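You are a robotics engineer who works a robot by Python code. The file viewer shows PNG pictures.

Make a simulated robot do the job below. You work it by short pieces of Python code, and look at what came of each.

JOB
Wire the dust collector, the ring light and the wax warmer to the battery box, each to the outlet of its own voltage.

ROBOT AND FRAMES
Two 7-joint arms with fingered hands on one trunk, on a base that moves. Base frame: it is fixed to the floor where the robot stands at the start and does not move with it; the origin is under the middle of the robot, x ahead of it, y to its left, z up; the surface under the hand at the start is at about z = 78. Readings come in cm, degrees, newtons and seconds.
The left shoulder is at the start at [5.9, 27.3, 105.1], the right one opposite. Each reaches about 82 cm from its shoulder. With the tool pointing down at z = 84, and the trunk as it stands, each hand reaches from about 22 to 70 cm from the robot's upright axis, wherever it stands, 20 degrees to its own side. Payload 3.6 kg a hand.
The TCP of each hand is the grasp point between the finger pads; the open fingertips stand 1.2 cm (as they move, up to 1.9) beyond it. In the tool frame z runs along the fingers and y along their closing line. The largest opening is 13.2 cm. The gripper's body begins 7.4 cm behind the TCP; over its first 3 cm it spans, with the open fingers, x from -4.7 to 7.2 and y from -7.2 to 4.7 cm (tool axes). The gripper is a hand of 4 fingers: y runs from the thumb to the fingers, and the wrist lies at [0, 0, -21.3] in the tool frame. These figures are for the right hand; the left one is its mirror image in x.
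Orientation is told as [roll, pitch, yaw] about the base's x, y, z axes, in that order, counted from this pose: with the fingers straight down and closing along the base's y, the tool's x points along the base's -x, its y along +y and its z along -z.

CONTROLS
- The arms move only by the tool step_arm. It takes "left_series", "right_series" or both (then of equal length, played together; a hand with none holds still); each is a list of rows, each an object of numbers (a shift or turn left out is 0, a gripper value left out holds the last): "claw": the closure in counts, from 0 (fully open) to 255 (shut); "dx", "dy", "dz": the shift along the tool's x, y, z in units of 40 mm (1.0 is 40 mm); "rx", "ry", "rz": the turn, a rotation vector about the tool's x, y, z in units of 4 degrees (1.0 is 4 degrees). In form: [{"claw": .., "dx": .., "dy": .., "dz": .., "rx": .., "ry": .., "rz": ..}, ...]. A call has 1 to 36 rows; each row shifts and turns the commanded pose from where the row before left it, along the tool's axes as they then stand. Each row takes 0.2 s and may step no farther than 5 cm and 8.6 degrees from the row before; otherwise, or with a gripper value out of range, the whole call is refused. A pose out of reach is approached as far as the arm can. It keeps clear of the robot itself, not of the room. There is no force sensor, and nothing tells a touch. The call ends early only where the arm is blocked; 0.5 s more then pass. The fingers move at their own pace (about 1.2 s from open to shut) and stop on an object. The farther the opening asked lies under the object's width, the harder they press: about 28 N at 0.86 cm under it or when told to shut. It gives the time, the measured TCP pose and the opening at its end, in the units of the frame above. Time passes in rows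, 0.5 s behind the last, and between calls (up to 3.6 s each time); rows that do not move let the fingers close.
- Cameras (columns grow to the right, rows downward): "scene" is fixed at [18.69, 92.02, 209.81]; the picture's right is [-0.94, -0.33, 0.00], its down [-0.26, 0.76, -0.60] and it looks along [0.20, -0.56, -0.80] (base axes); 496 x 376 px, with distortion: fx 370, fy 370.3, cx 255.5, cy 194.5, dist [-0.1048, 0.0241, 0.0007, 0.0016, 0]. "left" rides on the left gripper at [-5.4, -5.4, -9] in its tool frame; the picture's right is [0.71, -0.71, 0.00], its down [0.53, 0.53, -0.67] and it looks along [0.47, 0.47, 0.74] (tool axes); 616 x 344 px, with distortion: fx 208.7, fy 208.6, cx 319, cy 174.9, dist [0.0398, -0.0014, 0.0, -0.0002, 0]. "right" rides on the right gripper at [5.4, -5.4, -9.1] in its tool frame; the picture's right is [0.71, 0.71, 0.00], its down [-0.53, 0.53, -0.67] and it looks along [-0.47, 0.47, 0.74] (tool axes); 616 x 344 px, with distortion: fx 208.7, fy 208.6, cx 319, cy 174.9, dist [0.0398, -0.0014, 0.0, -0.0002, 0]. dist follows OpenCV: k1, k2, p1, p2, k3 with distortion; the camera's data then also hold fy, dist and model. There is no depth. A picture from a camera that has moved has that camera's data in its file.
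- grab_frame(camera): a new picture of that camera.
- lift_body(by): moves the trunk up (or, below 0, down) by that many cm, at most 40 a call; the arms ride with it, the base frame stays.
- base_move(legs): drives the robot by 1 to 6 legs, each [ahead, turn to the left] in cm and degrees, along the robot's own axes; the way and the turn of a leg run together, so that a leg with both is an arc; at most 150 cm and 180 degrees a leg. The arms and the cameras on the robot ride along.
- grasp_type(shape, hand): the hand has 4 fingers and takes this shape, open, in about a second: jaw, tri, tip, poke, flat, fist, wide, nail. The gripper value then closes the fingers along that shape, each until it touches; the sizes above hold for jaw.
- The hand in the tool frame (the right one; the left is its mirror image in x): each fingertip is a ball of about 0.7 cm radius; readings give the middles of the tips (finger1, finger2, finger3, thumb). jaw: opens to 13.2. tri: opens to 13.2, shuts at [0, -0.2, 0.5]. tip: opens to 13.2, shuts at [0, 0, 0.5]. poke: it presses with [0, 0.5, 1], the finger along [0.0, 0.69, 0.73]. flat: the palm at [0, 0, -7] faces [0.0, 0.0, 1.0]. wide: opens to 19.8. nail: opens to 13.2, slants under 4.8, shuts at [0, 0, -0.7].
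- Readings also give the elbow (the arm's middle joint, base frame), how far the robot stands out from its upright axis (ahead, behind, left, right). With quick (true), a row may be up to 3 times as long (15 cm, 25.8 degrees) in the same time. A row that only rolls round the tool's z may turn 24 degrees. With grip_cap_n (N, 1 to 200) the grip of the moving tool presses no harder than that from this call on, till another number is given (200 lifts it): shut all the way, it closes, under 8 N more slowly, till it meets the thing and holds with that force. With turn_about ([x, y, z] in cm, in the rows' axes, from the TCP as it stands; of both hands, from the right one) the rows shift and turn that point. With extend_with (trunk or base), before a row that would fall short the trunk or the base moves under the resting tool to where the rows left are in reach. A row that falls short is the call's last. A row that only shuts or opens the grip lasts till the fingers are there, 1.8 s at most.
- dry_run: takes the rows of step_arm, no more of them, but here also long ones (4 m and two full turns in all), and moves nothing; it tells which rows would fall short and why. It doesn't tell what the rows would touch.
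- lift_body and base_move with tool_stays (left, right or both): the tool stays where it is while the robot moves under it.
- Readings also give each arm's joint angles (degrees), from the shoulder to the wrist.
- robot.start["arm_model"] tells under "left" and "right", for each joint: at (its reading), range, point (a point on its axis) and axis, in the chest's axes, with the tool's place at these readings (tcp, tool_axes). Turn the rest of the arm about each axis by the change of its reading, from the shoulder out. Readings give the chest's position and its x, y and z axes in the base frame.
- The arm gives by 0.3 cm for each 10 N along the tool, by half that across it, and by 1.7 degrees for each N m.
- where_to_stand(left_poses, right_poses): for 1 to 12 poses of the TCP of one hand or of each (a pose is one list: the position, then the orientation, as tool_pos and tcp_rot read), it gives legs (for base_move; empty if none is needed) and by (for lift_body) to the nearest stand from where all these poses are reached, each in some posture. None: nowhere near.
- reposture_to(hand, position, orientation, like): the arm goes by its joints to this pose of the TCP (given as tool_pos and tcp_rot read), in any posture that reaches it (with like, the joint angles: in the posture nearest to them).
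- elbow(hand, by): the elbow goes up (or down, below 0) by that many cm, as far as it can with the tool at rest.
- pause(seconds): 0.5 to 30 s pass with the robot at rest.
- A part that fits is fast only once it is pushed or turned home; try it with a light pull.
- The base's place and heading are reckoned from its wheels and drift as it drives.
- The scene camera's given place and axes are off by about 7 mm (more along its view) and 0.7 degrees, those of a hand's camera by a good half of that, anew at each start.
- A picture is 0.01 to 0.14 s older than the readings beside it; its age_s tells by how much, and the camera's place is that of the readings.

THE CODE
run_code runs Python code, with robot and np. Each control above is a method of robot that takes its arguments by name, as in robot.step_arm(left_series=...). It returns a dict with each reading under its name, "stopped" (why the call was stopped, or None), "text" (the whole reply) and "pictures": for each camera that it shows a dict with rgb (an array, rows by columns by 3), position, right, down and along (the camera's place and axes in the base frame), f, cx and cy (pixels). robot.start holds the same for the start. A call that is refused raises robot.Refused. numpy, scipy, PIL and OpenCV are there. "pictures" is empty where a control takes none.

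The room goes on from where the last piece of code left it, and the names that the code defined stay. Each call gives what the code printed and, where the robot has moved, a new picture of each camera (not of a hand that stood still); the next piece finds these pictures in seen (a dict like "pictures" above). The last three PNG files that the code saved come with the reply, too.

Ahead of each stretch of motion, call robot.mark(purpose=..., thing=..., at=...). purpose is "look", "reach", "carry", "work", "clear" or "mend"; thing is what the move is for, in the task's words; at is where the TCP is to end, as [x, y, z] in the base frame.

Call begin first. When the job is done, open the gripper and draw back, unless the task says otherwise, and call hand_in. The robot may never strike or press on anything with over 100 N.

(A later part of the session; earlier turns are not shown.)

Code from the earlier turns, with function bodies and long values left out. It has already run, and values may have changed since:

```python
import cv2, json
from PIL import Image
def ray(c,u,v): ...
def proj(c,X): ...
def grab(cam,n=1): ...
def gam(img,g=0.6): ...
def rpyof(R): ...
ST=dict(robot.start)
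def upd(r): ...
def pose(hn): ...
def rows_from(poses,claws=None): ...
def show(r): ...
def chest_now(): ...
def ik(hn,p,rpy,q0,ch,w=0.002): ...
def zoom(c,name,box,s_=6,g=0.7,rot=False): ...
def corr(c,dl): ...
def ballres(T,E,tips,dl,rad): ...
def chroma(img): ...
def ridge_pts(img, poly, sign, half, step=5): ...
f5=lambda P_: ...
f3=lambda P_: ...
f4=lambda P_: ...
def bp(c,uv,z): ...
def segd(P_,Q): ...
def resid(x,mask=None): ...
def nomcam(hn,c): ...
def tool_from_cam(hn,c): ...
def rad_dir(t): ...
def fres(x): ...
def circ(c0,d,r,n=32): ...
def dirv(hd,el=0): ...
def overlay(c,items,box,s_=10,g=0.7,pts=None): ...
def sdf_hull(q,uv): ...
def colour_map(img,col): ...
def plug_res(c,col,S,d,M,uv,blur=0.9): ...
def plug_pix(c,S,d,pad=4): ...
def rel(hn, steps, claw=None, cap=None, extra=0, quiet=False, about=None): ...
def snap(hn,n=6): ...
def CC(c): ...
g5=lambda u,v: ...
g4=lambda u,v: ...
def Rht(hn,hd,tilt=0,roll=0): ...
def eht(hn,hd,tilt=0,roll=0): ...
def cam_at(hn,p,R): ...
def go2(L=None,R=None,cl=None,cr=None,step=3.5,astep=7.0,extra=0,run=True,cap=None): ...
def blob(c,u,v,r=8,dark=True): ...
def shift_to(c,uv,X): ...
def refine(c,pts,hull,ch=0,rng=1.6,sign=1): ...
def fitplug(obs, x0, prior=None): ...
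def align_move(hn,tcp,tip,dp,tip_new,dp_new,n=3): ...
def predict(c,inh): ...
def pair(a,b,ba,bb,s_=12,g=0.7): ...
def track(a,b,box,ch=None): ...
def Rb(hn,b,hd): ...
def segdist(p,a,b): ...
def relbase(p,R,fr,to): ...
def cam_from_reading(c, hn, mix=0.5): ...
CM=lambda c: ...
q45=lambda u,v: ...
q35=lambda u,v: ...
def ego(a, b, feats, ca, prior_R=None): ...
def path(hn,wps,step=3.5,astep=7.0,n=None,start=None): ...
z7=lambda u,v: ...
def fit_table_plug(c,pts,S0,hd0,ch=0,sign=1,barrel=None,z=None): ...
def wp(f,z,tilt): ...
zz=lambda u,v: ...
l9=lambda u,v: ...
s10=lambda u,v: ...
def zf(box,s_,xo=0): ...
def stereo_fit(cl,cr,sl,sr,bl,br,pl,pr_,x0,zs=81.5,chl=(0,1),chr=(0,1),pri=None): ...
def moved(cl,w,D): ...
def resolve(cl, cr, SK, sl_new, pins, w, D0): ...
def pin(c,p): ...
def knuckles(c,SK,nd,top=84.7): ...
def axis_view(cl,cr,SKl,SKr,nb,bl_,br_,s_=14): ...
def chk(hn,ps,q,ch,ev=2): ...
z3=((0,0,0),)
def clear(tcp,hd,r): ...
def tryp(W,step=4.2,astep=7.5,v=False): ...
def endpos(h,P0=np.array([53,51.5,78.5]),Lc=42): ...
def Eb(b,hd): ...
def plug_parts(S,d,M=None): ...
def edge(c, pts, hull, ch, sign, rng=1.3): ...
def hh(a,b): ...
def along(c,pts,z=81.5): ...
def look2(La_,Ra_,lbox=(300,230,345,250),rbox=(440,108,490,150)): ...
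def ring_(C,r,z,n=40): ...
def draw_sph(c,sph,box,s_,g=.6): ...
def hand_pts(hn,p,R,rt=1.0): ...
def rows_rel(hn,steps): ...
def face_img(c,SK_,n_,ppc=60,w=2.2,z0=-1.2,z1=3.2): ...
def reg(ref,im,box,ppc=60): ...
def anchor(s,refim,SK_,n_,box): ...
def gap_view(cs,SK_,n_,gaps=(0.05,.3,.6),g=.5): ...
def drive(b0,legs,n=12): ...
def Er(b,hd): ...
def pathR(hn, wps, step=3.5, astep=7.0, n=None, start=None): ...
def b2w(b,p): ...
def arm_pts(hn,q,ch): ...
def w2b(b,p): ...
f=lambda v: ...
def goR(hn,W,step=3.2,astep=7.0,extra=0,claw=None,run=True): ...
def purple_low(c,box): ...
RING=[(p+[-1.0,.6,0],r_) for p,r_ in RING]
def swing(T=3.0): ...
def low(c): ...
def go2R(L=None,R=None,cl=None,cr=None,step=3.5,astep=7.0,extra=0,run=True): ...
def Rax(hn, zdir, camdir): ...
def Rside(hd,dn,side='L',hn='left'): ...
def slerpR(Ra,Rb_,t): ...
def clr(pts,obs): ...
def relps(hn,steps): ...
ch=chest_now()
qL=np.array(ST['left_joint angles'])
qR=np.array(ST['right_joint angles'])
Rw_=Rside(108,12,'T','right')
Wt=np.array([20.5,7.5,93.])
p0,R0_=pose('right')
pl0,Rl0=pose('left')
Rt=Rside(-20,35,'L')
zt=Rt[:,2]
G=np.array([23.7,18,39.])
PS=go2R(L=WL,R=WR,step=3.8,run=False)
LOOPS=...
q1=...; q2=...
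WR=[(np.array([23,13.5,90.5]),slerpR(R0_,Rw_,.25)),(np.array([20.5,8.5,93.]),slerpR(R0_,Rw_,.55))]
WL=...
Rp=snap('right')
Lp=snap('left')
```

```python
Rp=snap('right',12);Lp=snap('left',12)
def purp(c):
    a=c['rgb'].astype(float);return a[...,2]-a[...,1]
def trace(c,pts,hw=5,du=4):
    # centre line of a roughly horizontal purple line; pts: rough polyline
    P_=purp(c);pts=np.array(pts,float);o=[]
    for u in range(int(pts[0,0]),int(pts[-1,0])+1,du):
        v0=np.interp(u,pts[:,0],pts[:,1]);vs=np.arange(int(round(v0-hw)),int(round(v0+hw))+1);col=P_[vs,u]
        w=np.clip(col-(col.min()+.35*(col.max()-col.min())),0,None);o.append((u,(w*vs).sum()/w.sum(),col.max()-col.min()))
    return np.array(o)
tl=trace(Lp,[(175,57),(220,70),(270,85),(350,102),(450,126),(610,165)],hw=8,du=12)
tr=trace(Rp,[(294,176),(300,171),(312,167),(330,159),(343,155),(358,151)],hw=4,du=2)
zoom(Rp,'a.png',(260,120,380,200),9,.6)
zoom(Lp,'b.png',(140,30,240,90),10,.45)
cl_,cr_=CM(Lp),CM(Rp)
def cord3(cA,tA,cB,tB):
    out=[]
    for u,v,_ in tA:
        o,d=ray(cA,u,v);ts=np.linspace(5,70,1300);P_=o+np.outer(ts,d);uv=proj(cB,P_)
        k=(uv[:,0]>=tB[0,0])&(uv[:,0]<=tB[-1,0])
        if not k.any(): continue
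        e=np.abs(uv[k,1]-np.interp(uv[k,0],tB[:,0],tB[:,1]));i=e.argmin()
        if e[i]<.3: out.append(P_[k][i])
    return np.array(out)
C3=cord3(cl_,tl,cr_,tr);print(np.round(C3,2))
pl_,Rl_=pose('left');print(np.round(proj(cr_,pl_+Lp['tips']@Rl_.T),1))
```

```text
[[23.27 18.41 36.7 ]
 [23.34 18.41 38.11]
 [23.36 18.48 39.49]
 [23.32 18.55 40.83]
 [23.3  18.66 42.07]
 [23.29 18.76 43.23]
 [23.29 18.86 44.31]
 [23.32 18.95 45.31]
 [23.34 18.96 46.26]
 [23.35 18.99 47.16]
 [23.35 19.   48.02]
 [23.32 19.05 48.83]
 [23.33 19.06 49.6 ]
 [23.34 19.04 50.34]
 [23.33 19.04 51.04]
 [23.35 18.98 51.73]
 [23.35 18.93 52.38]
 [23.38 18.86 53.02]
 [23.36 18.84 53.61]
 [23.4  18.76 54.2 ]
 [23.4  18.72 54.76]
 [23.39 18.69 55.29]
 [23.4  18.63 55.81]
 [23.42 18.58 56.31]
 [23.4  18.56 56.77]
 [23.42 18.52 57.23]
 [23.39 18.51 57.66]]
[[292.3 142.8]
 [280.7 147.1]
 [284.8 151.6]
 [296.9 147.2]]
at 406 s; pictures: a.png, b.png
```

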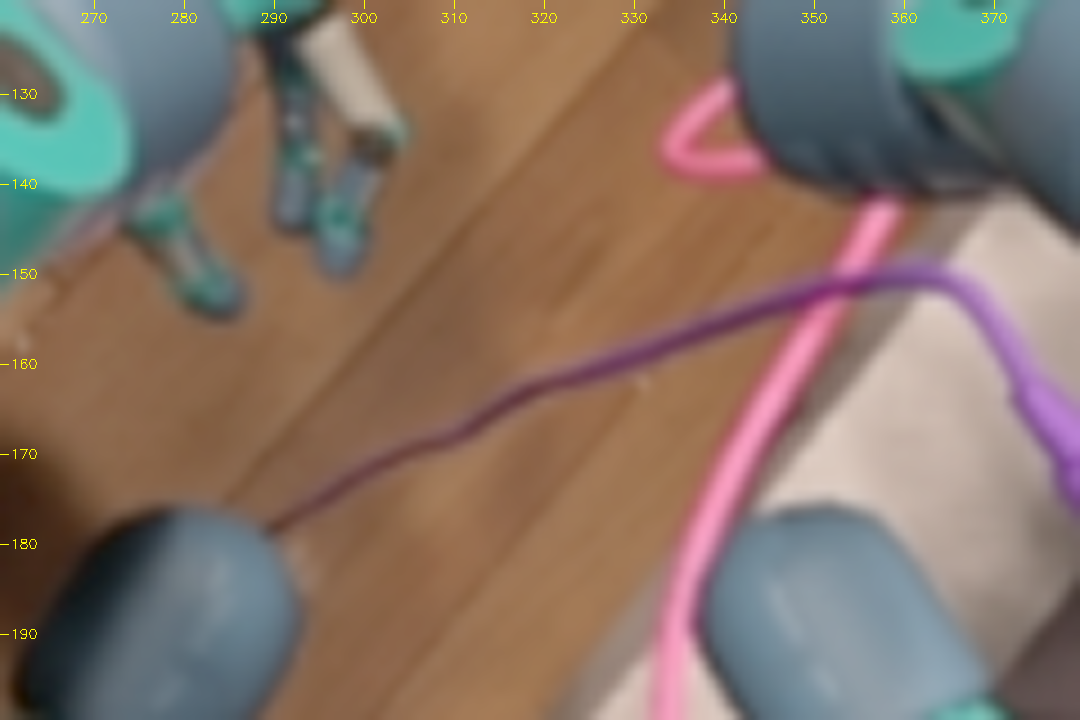

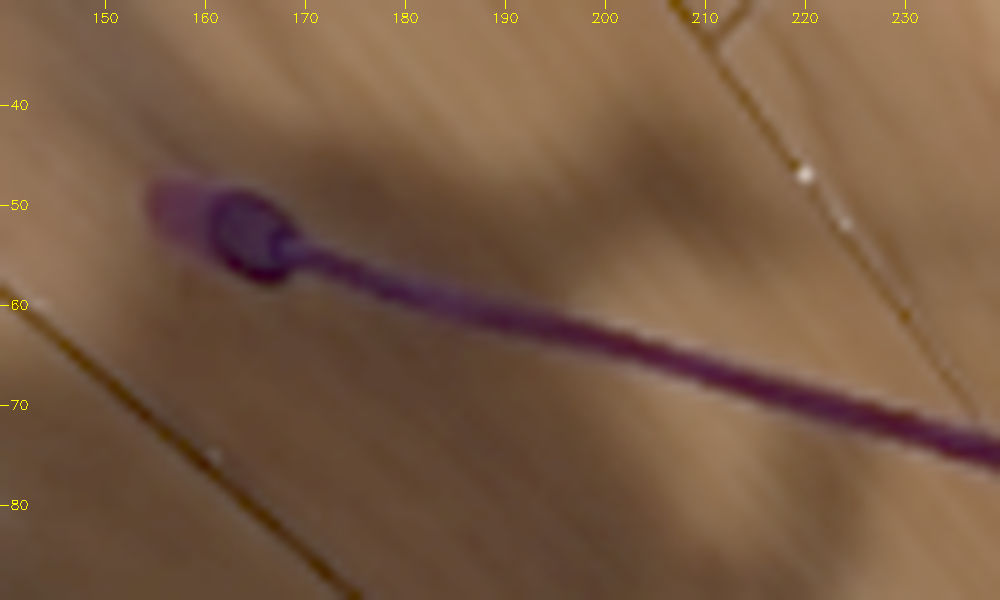

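```python
o,d=ray(cl_,165,53.5);t=((np.array([23.3,18.3])-o[:2])@d[:2])/(d[:2]@d[:2]);print('S',o+t*d)
Cg=np.array([23.35,18.48,39.5]);Rg_=Rside(-20,30,'L');Gt=Cg-0.35*Rg_[:,2]
robot.mark(purpose='mend',thing="ring light lead: pinch the hanging cord",at=[round(float(x),1) for x in Gt])
r=goR('left',[(Gt,Rg_)],step=2.6,claw=205,extra=1)
Lq=snap('left');Rq=snap('right')
zoom(Lq,'a.png',(200,80,440,240),5,.5)
zoom(Rq,'b.png',(260,120,380,200),9,.6)
print(Gt,Lq['tips'])
```

```text
S [23.28 18.28 12.83]
stopped None t 407.8
left [23.06, 18.67, 39.5] [-51.0, 37.6, 96.4] w 2.67 q [17.1, 14.2, -31.7, 36.8, -41.2, 31.9, -89.0] el [-10.79, 19.14, 73.41]
right [20.58, 8.57, 92.98] [-24.0, 45.1, -90.1] w 4.53 q [80.4, 33.5, -57.6, 115.1, 84.8, -54.4, 114.4] el [42.3, -30.02, 99.95]
[23.07 18.58 39.67] [[-1.95  0.05  0.49]
 [ 0.05  1.97  0.47]
 [ 1.82 -0.01  0.56]
 [ 0.   -1.89  0.5 ]]
at 408 s; pictures: scene, left, a.png, b.png
```

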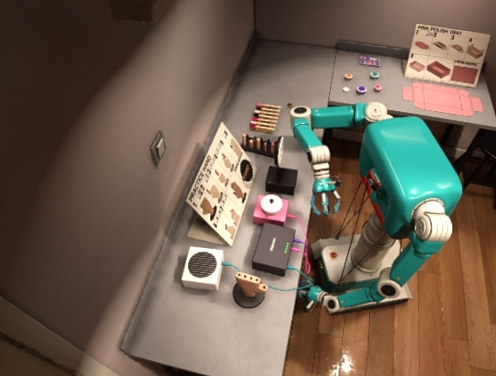

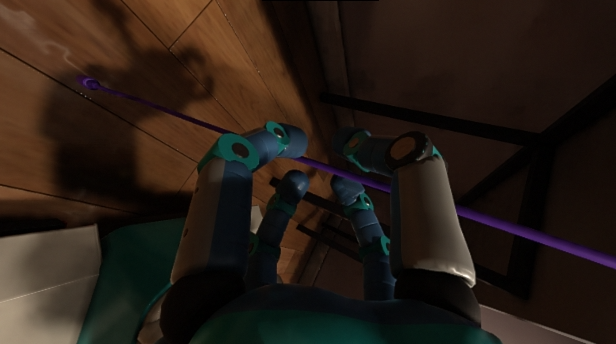

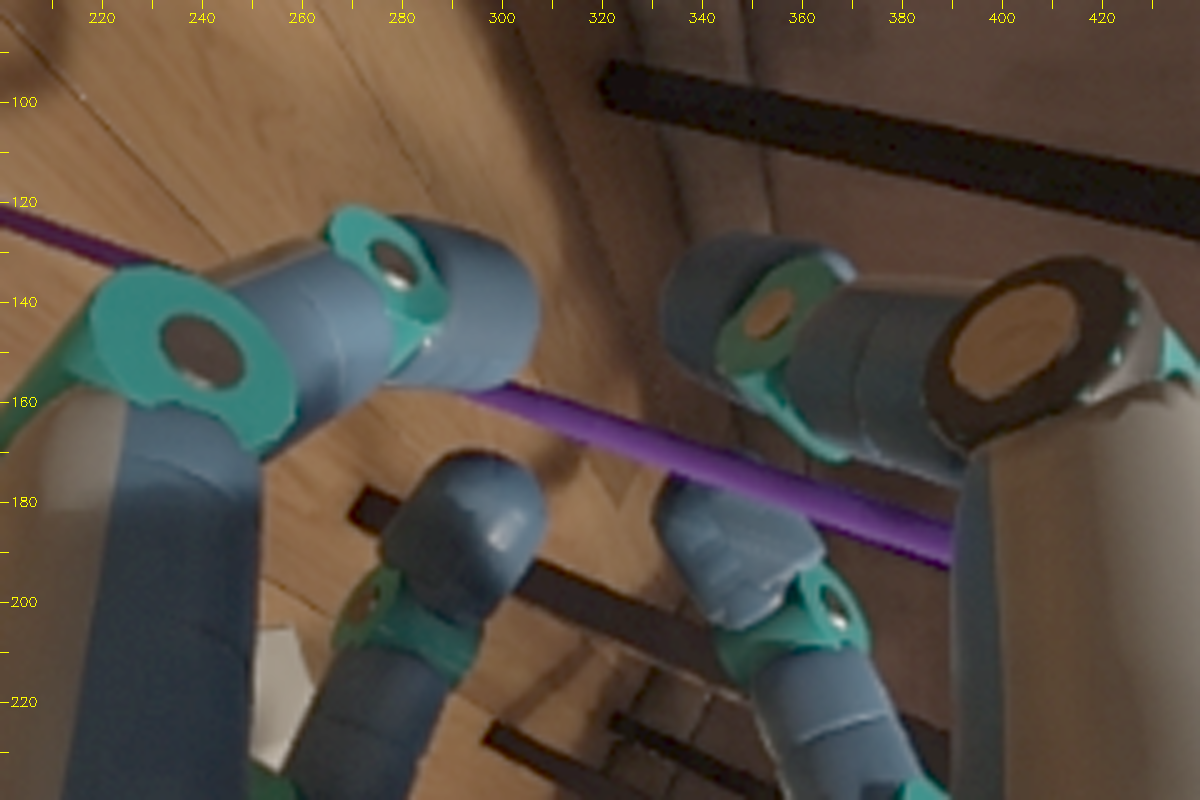

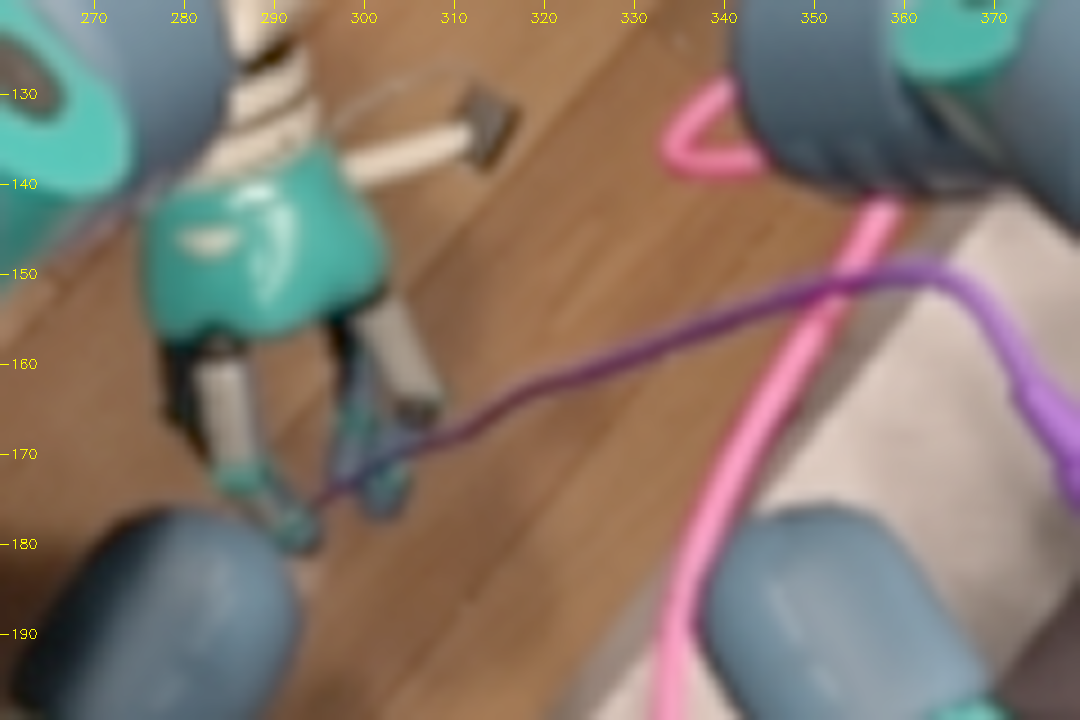

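```python
tq=trace(Lq,[(305,160),(330,169),(355,177),(385,187)],hw=7,du=5)
c=CM(Lq);pl_,Rl_=pose('left');lat=Rl_@np.array([-1,-1,0])/2**.5;uu=np.cross(Rl_[:,2],lat)
for u,v,_ in tq[::2]:
    o,d=ray(c,u,v);P_=o+d*((pl_-o)@lat)/(d@lat);print(u,round(v,1),'mid-plane: up %.2f depth %.2f'%((P_-pl_)@uu,(P_-pl_)@Rl_[:,2]))
C4=cord3(c,tq,cl_,tl);print(np.round(np.c_[C4,(C4-pl_)@lat,(C4-pl_)@uu,(C4-pl_)@Rl_[:,2]],2)[::2])
C5=cord3(c,tq,cr_,tr);print(np.round(np.c_[C5,(C5-pl_)@lat,(C5-pl_)@uu,(C5-pl_)@Rl_[:,2]],2)[::2])
print(np.round(proj(c,pl_+Lq['tips']@Rl_.T),1))
```

```text
305.0 160.9 mid-plane: up -0.82 depth 0.69
315.0 164.5 mid-plane: up -0.23 depth 0.35
325.0 167.7 mid-plane: up 0.33 depth 0.07
335.0 171.6 mid-plane: up 0.88 depth -0.27
345.0 175.1 mid-plane: up 1.40 depth -0.55
355.0 178.4 mid-plane: up 1.90 depth -0.82
365.0 181.4 mid-plane: up 2.39 depth -1.05
375.0 185.1 mid-plane: up 2.86 depth -1.33
385.0 188.1 mid-plane: up 3.31 depth -1.54
[[23.32 18.44 38.35 -0.13 -0.83  0.85]
 [23.28 18.53 39.09 -0.06 -0.23  0.43]
 [23.3  18.54 39.73 -0.04  0.34  0.11]
 [23.24 18.61 40.4   0.01  0.87 -0.28]
 [23.24 18.64 41.    0.04  1.39 -0.6 ]
 [23.22 18.7  41.59  0.09  1.88 -0.92]
 [23.25 18.71 42.13  0.11  2.36 -1.17]
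 [23.18 18.82 42.67  0.2   2.78 -1.52]
 [23.21 18.83 43.16  0.22  3.22 -1.76]]
[[23.34 18.4  38.33 -0.16 -0.84  0.89]
 [23.34 18.41 39.02 -0.15 -0.23  0.54]
 [23.34 18.46 39.7  -0.1   0.34  0.19]
 [23.33 18.44 40.34 -0.12  0.89 -0.13]
 [23.3  18.51 40.96 -0.06  1.41 -0.48]
 [23.29 18.57 41.55 -0.01  1.9  -0.81]
 [23.29 18.62 42.11  0.05  2.38 -1.1 ]
 [23.27 18.64 42.65  0.06  2.83 -1.39]
 [23.27 18.7  43.15  0.12  3.26 -1.66]]
[[292.6 143.3]
 [297.1 181.3]
 [339.8 178.5]
 [344.1 143.3]]
at 408 s; pictures: none, as the robot has not moved
```

```python
r=rel('left',[z3]*4,claw=[218,230,242,255],cap=15,extra=1)
Lr=snap('left');zoom(Lr,'a.png',(200,80,440,240),5,.5)
```

```text
stopped None t 410.0 left [23.07, 18.69, 39.52] [-51.0, 37.6, 96.5] w 1.65 [[-0.63, 0.07, 0.21], [0.0, 0.86, 0.18], [0.74, -0.03, 0.12], [0.03, -0.88, 0.07]]
at 410 s; pictures: scene, left, a.png
```

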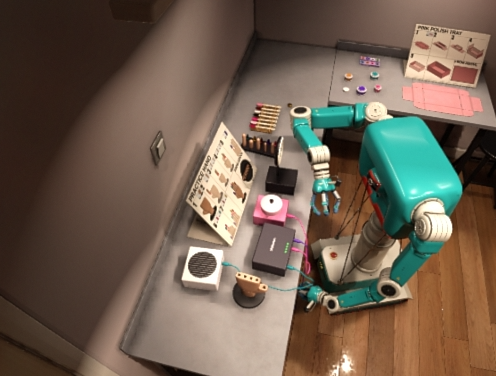

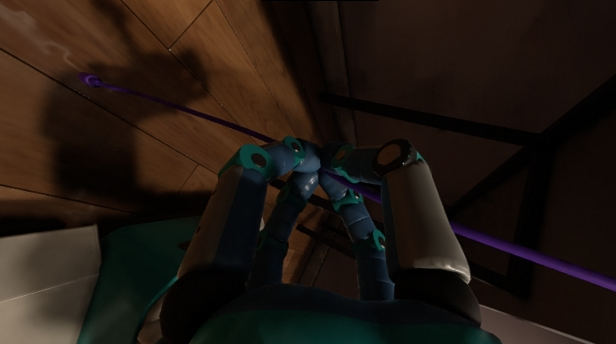

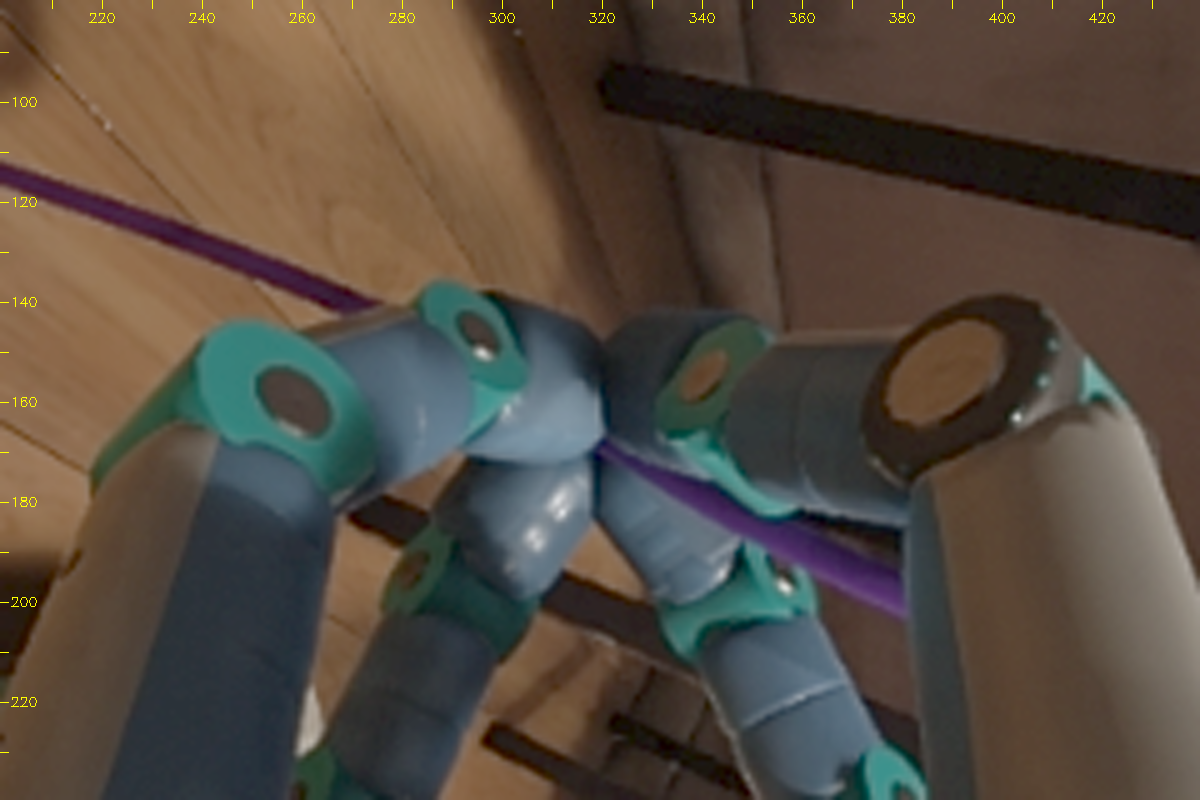

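```python
ch=chest_now();qL=np.array(ST['left_joint angles']);qR=np.array(ST['right_joint angles'])
LOOPS2=[x for x in LOOPS if abs(x[0][1]-18)>1]
WL=[(np.array([15,19.5,51.]),Rside(-20,38,'L')),(np.array([12.5,20,70.]),Rside(-25,45,'L')),(np.array([15.5,20,92.]),Rside(-35,42,'L')),(np.array([16,17,114.5]),Rside(-35,28,'L'))]
ps=pathR('left',WL,step=3.5);q=qL.copy();b=arm_pts('right',qR,ch)
for i,(p,R) in enumerate(ps):
    q,e,el=ik('left',p,rpyof(R),q,ch);a=arm_pts('left',q,ch)
    if i%2==0 or i==len(ps)-1: print(i,np.round(p,1),np.round(q),e,'mutual',hh(a,b)[0],'loops',hh(a,LOOPS2)[0])
print(robot.dry_run(left_series=rows_from(ps,None))['text'][:200])
def smooth_ps(hn,W,n,start=None):
    # minimum-jerk timing along the path of pathR
    d=pathR(hn,W,step=.15,astep=.3,start=start);m=len(d)-1
    t=np.linspace(0,1,n+1);s=10*t**3-15*t**4+6*t**5
    return [d[int(round(x*m))] for x in s]
robot.mark(purpose='mend',thing="ring light lead: lift the hanging plug by its cord",at=[15,19.5,51])
ps=smooth_ps('left',WL[:1],10)
r=upd(robot.step_arm(left_series=rows_from(ps,None)));show(r)
Ls=snap('left',2);Rs=snap('right',2)
Image.fromarray(np.vstack([cv2.resize(gam(c['rgb'],.6),None,fx=2,fy=2,interpolation=cv2.INTER_CUBIC) for c in (Rs,Ls)])).save('a.png')
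```

```text
0 [23.1 18.7 39.5] [ 17.  14. -32.  36. -41.  32. -89.] 0.0 mutual 26.43 loops 11.49
2 [19.4 19.  43.4] [  9.  29. -42.  66. -52.  17. -66.] 0.0 mutual 28.05 loops 8.52
4 [15.6 19.4 49.2] [   4.   42.  -45.   91. -103.   12.   -6.] 0.0 mutual 28.19 loops 7.24
6 [13.9 19.7 55.9] [  -2.   48.  -36.  109. -129.   25.   22.] 0.0 mutual 28.36 loops 7.6
8 [12.9 19.9 62.7] [  -1.   57.  -33.  123. -132.   34.   35.] 0.0 mutual 25.54 loops 6.1
10 [12.5 20.  69.6] [   2.   67.  -29.  134. -127.   40.   42.] 0.0 mutual 20.62 loops 6.26
12 [13.1 20.  76.5] [   8.   76.  -24.  140. -115.   43.   44.] 0.0 mutual 15.48 loops 5.7
14 [14.3 20.  83.3] [ 15.  81. -17. 141. -98.  46.  40.] 0.0 mutual 11.03 loops 7.09
16 [15.4 20.  90.2] [ 23.  84. -10. 139. -83.  51.  38.] 0.0 mutual 8.96 loops 11.71
18 [15.7 19.8 97.1] [ 30.  86.  -4. 137. -72.  55.  40.] 0.0 mutual 9.03 loops 18.07
20 [ 15.9  19.  103.9] [ 39.  87.  -0. 135. -65.  59.  43.] 0.0 mutual 10.42 loops 24.68
22 [ 16.   17.7 110.8] [ 51.  86.   0. 131. -60.  61.  48.] 0.0 mutual 11.25 loops 31.25
24 [ 16.   17.  114.5] [ 57.  85.  -1. 129. -59.  62.  51.] 0.0 mutual 12.26 loops 34.86
every row is in reach
left fingertips at the last pose, as now bent (base frame): [[16.3, 17.5, 114.0], [15.7, 16.6, 113.9], [16.1, 16.4, 114.9], [16.8, 17.3, 115.0]]
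stopped None t 412.4
left [14.95, 19.51, 50.95] [-41.8, 34.1, 102.1] w 1.67 q [18.3, 54.9, -69.3, 97.4, -39.2, -7.3, -53.0] el [-20.84, 34.32, 83.31]
right [20.57, 8.58, 92.99] [-24.0, 45.1, -90.1] w 4.53 q [80.5, 33.5, -57.6, 115.1, 84.8, -54.4, 114.4] el [42.3, -30.02, 99.95]
at 412 s; pictures: scene, left, a.png
```

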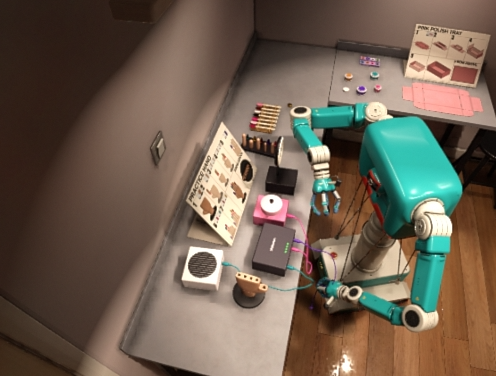

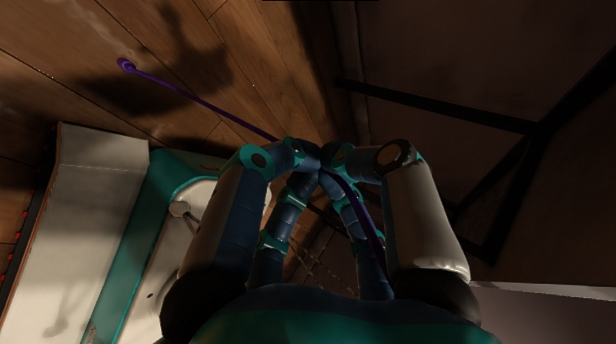

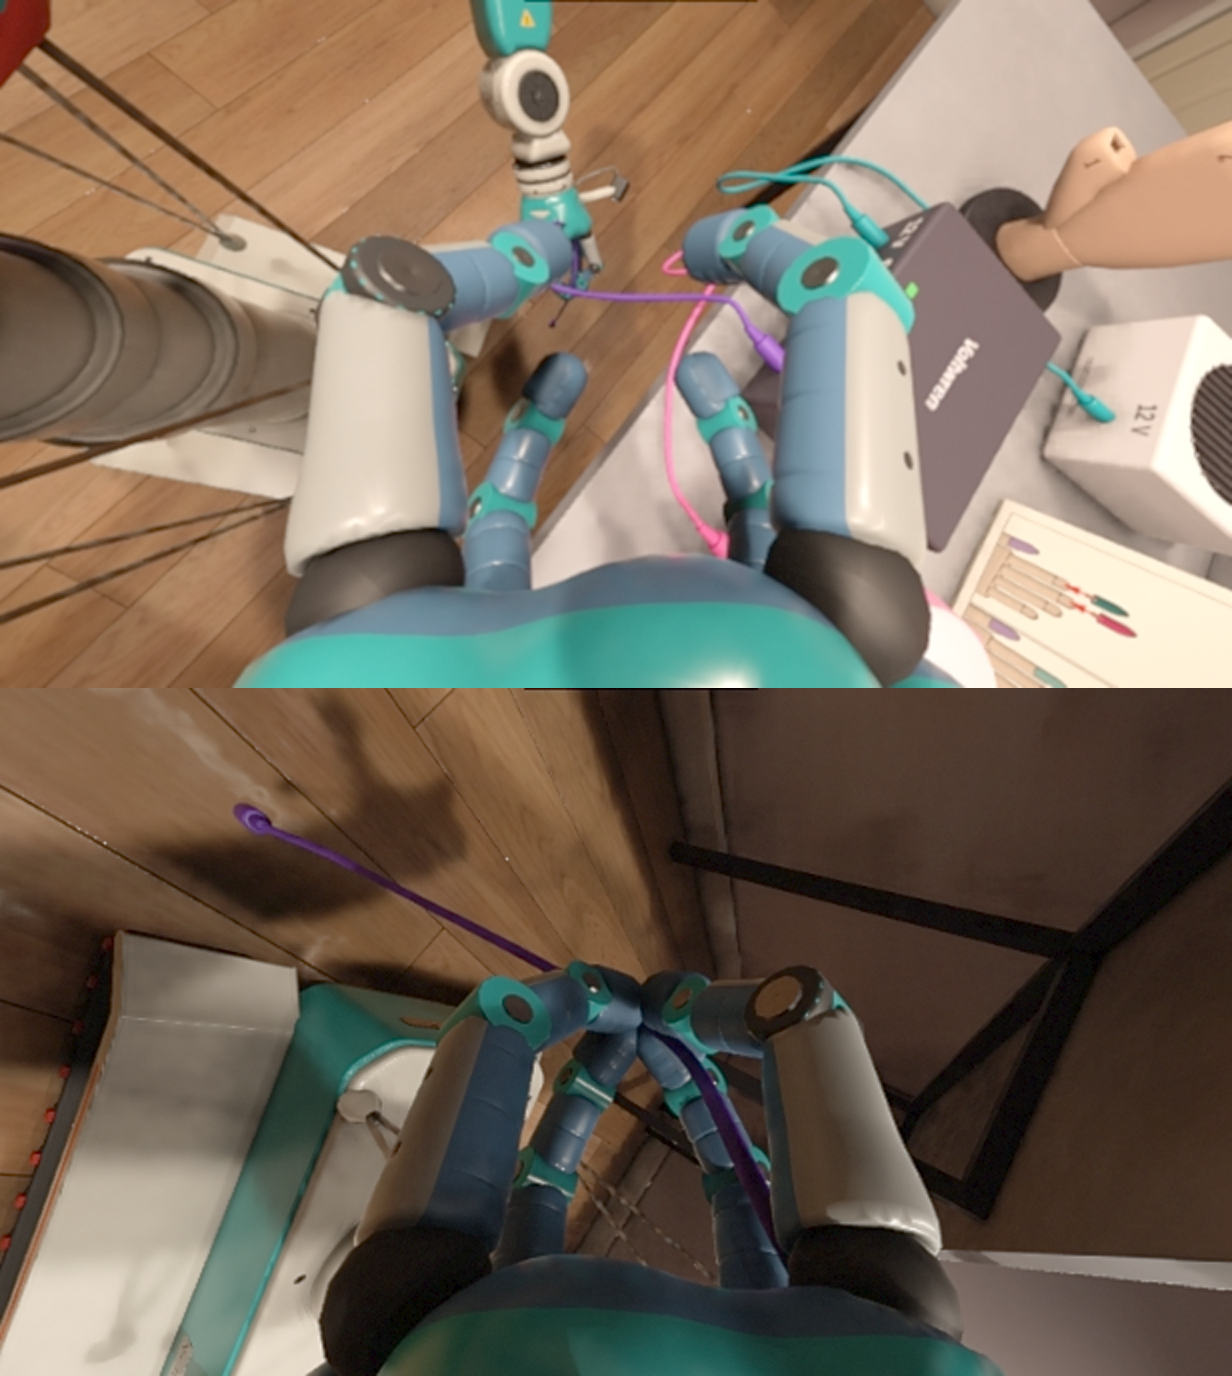

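```python
Sn=grab('scene',10);Rs=snap('right',10)
zoom(Sn,'a.png',(280,225,370,320),11,.7)
zoom(Rs,'b.png',(240,80,400,200),7,.6)
```

```text
at 412 s; pictures: a.png, b.png
```

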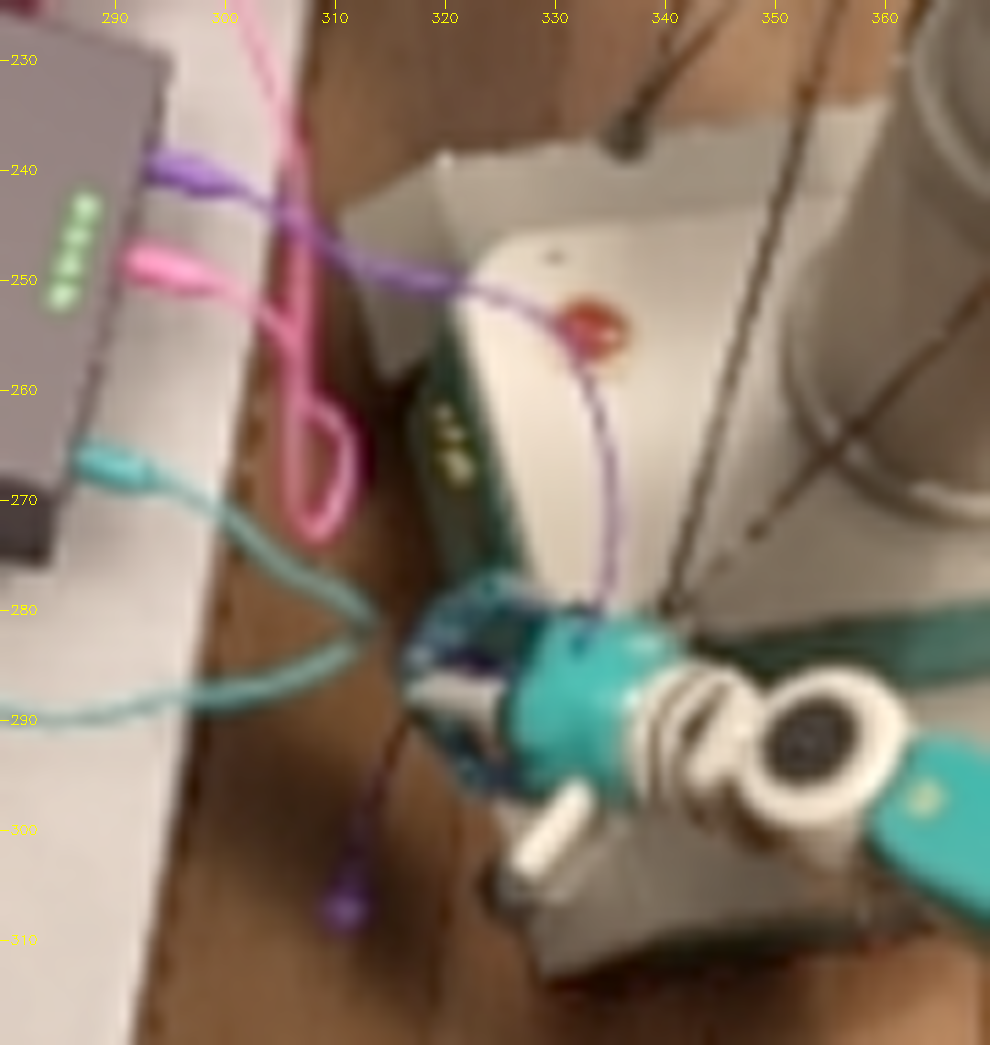

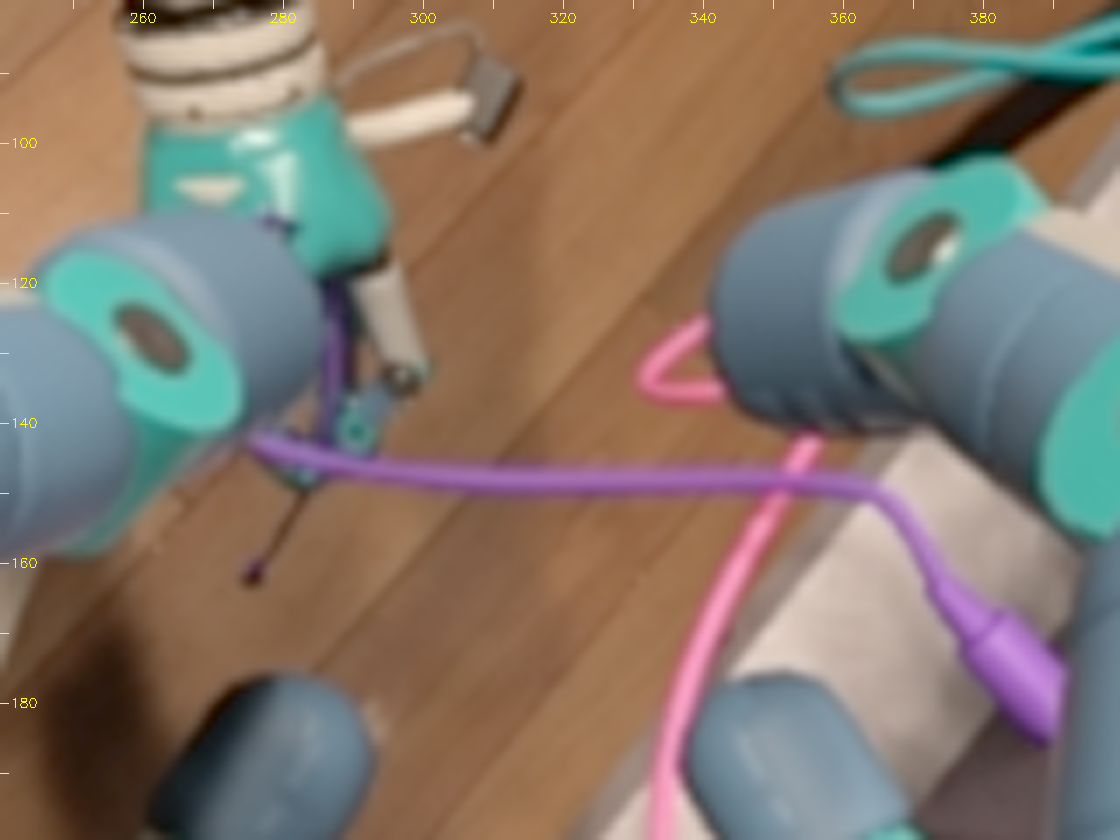

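```python
ch=chest_now();qL=np.array(ST['left_joint angles'])
WL=[(np.array([12,21.5,64.]),Rside(-22,52,'L')),(np.array([13,23,79.]),Rside(-25,62,'L'))]
ps=smooth_ps('left',WL,14);q=qL.copy()
for i,(p,R) in enumerate(ps):
    q,e,el=ik('left',p,rpyof(R),q,ch);a=arm_pts('left',q,ch)
    if i%2==0: print(i,np.round(p,1),np.round(q),e,'loops',hh(a,LOOPS2)[0])
d=robot.dry_run(left_series=rows_from(ps,None));print(d['text'][:200])
if 'every row is in reach' in d['text']:
    robot.mark(purpose='mend',thing="ring light lead: lift the hanging plug by its cord",at=[13,23,79])
    r=upd(robot.step_arm(left_series=rows_from(ps,None)));show(r)
    Ls=snap('left',2);Rs=snap('right',2);Sn=grab('scene',4)
    Image.fromarray(np.vstack([cv2.resize(gam(c['rgb'],.6),None,fx=2,fy=2,interpolation=cv2.INTER_CUBIC) for c in (Rs,Ls)])).save('a.png')
    zoom(Sn,'b.png',(270,200,380,320),8,.7)
```

```text
0 [15.  19.5 51. ] [ 18.  54. -69.  97. -39.  -7. -53.] 0.0 loops 7.46
2 [14.7 19.6 51.6] [ 20.  56. -72.  99. -38.  -9. -53.] 0.0 loops 7.54
4 [13.6 20.2 54.8] [ 30.  64. -82. 109. -26. -16. -57.] 0.0 loops 8.02
6 [12.2 21.1 61. ] [ 46.  74. -94. 123.  -4. -22. -68.] 0.0 loops 6.55
8 [12.  22.  68.6] [  65.   83. -103.  135.   26.  -27.  -87.] 0.0 loops 6.38
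10 [12.4 22.7 75. ] [  79.   90. -103.  140.   54.  -32. -106.] 0.0 loops 5.89
12 [12.9 23.  78.4] [  86.   92. -102.  141.   68.  -36. -114.] 0.0 loops 5.84
14 [13. 23. 79.] [  87.   92. -101.  141.   70.  -37. -116.] 0.0 loops 5.93
every row is in reach
left fingertips at the last pose, as now bent (base frame): [[12.8, 23.4, 78.7], [12.3, 22.5, 78.6], [13.1, 22.2, 79.2], [13.7, 23.1, 79.3]]
stopped None t 415.8
left [13.02, 22.75, 79.16] [-20.5, 19.3, 106.3] w 1.4 q [107.1, 89.5, -125.1, 140.7, 66.3, -29.8, -110.2] el [-16.39, 39.97, 114.67]
right [20.59, 8.58, 92.97] [-24.0, 45.1, -90.1] w 4.53 q [80.2, 33.5, -57.8, 115.1, 84.6, -54.2, 114.3] el [42.39, -29.87, 99.79]
at 416 s; pictures: scene, left, a.png, b.png
```

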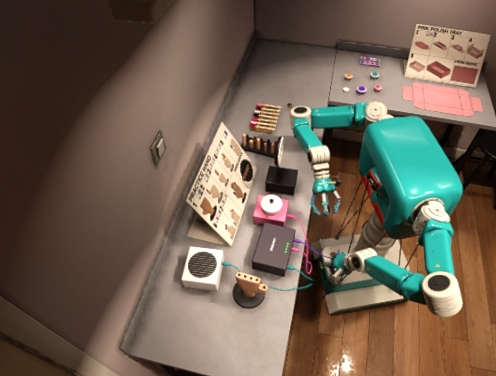

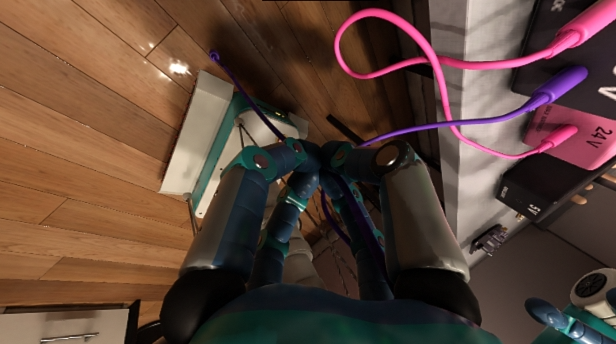

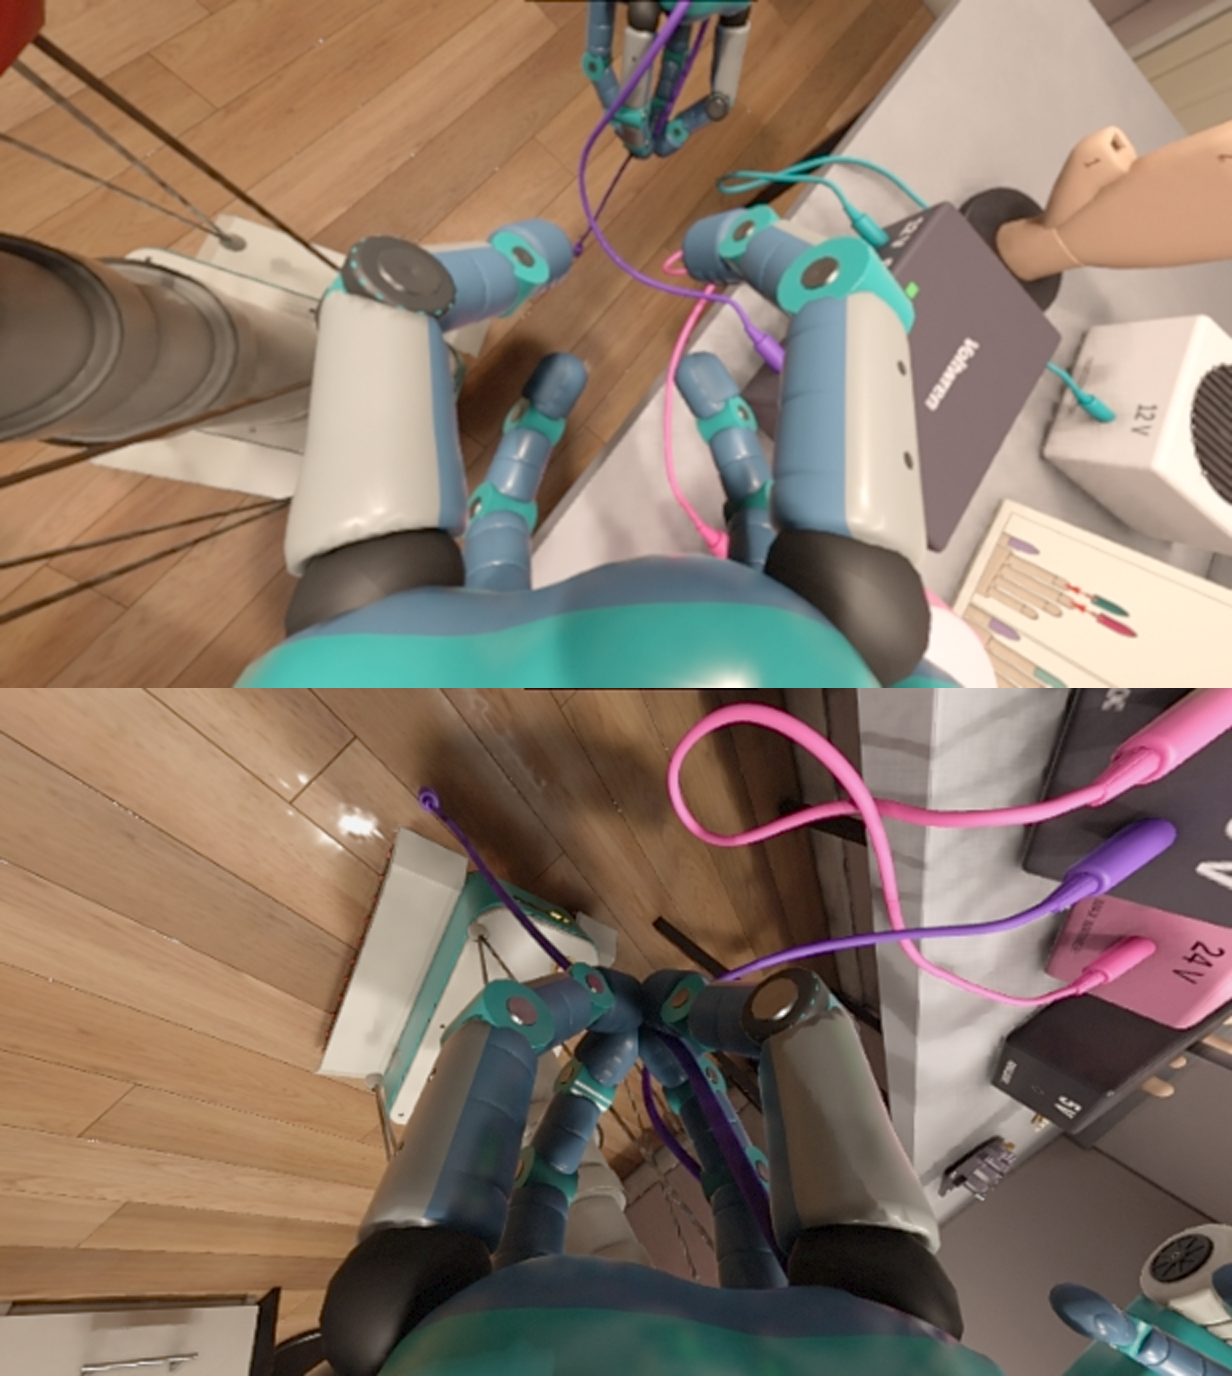

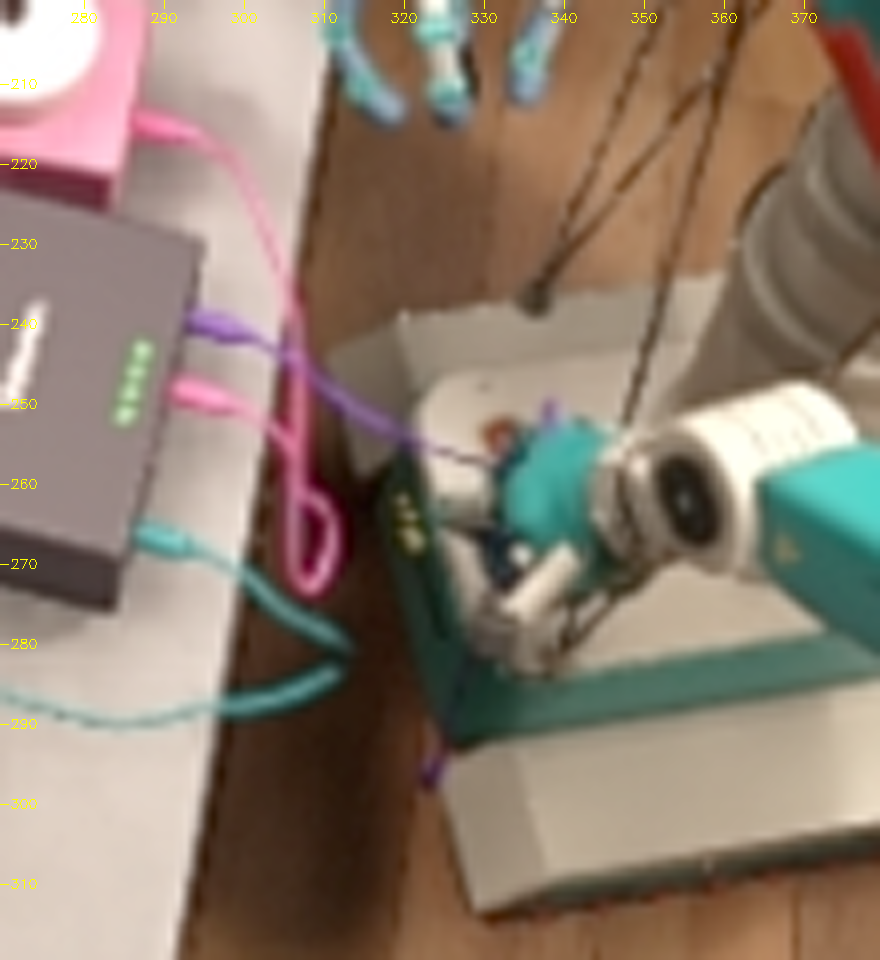

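```python
ch=chest_now();qL=np.array(ST['left_joint angles'])
WL=[(np.array([15,24,91.]),Rside(-28,55,'L')),(np.array([16.5,22,103.]),Rside(-30,45,'L'))]
ps=smooth_ps('left',WL,12);q=qL.copy();b=arm_pts('right',np.array(ST['right_joint angles']),ch)
for i,(p,R) in enumerate(ps):
    q,e,el=ik('left',p,rpyof(R),q,ch);a=arm_pts('left',q,ch)
    if i%3==0: print(i,np.round(p,1),np.round(q),e,'loops',hh(a,LOOPS2)[0],hh(a,b)[0])
d=robot.dry_run(left_series=rows_from(ps,None));print(d['text'][:200])
if 'every row is in reach' in d['text']:
    robot.mark(purpose='mend',thing="ring light lead: lift the hanging plug by its cord",at=[16.5,22,103])
    r=upd(robot.step_arm(left_series=rows_from(ps,None)));show(r)
    Ls=snap('left',2);Rs=snap('right',2);Sn=grab('scene',4)
    Image.fromarray(np.vstack([cv2.resize(gam(c['rgb'],.6),None,fx=2,fy=2,interpolation=cv2.INTER_CUBIC) for c in (Rs,Ls)])).save('a.png')
    zoom(Sn,'b.png',(270,180,380,300),8,.7)
```

```text
0 [13.  22.8 79.2] [ 107.   89. -125.  140.   66.  -30. -110.] 0.0 loops 5.92 14.49
3 [13.5 23.2 81.5] [ 111.   92. -124.  140.   76.  -31. -119.] 0.0 loops 6.47 13.45
6 [15.  24.  91.1] [ 121.  101. -117.  137.  105.  -39. -142.] 0.0 loops 12.89 11.69
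9 [ 16.3  22.6 100.7] [ 130.  105. -109.  134.  122.  -45. -148.] 0.0 loops 21.43 12.0
12 [ 16.5  22.  103. ] [ 132.  105. -107.  133.  125.  -46. -148.] 0.0 loops 23.6 12.1
every row is in reach
left fingertips at the last pose, as now bent (base frame): [[16.4, 22.6, 102.4], [15.9, 21.7, 102.4], [16.5, 21.3, 103.1], [17.1, 22.3, 103.2]]
stopped None t 418.7
left [16.45, 22.13, 102.76] [-35.6, 29.6, 95.4] w 1.35 q [128.5, 105.2, -103.7, 133.7, 123.6, -45.9, -146.6] el [-24.36, 37.73, 116.64]
right [20.57, 8.58, 93.04] [-24.0, 45.1, -90.1] w 4.53 q [80.3, 33.6, -57.7, 115.3, 84.6, -54.3, 114.4] el [42.39, -29.87, 99.79]
at 419 s; pictures: scene, left, a.png, b.png
```

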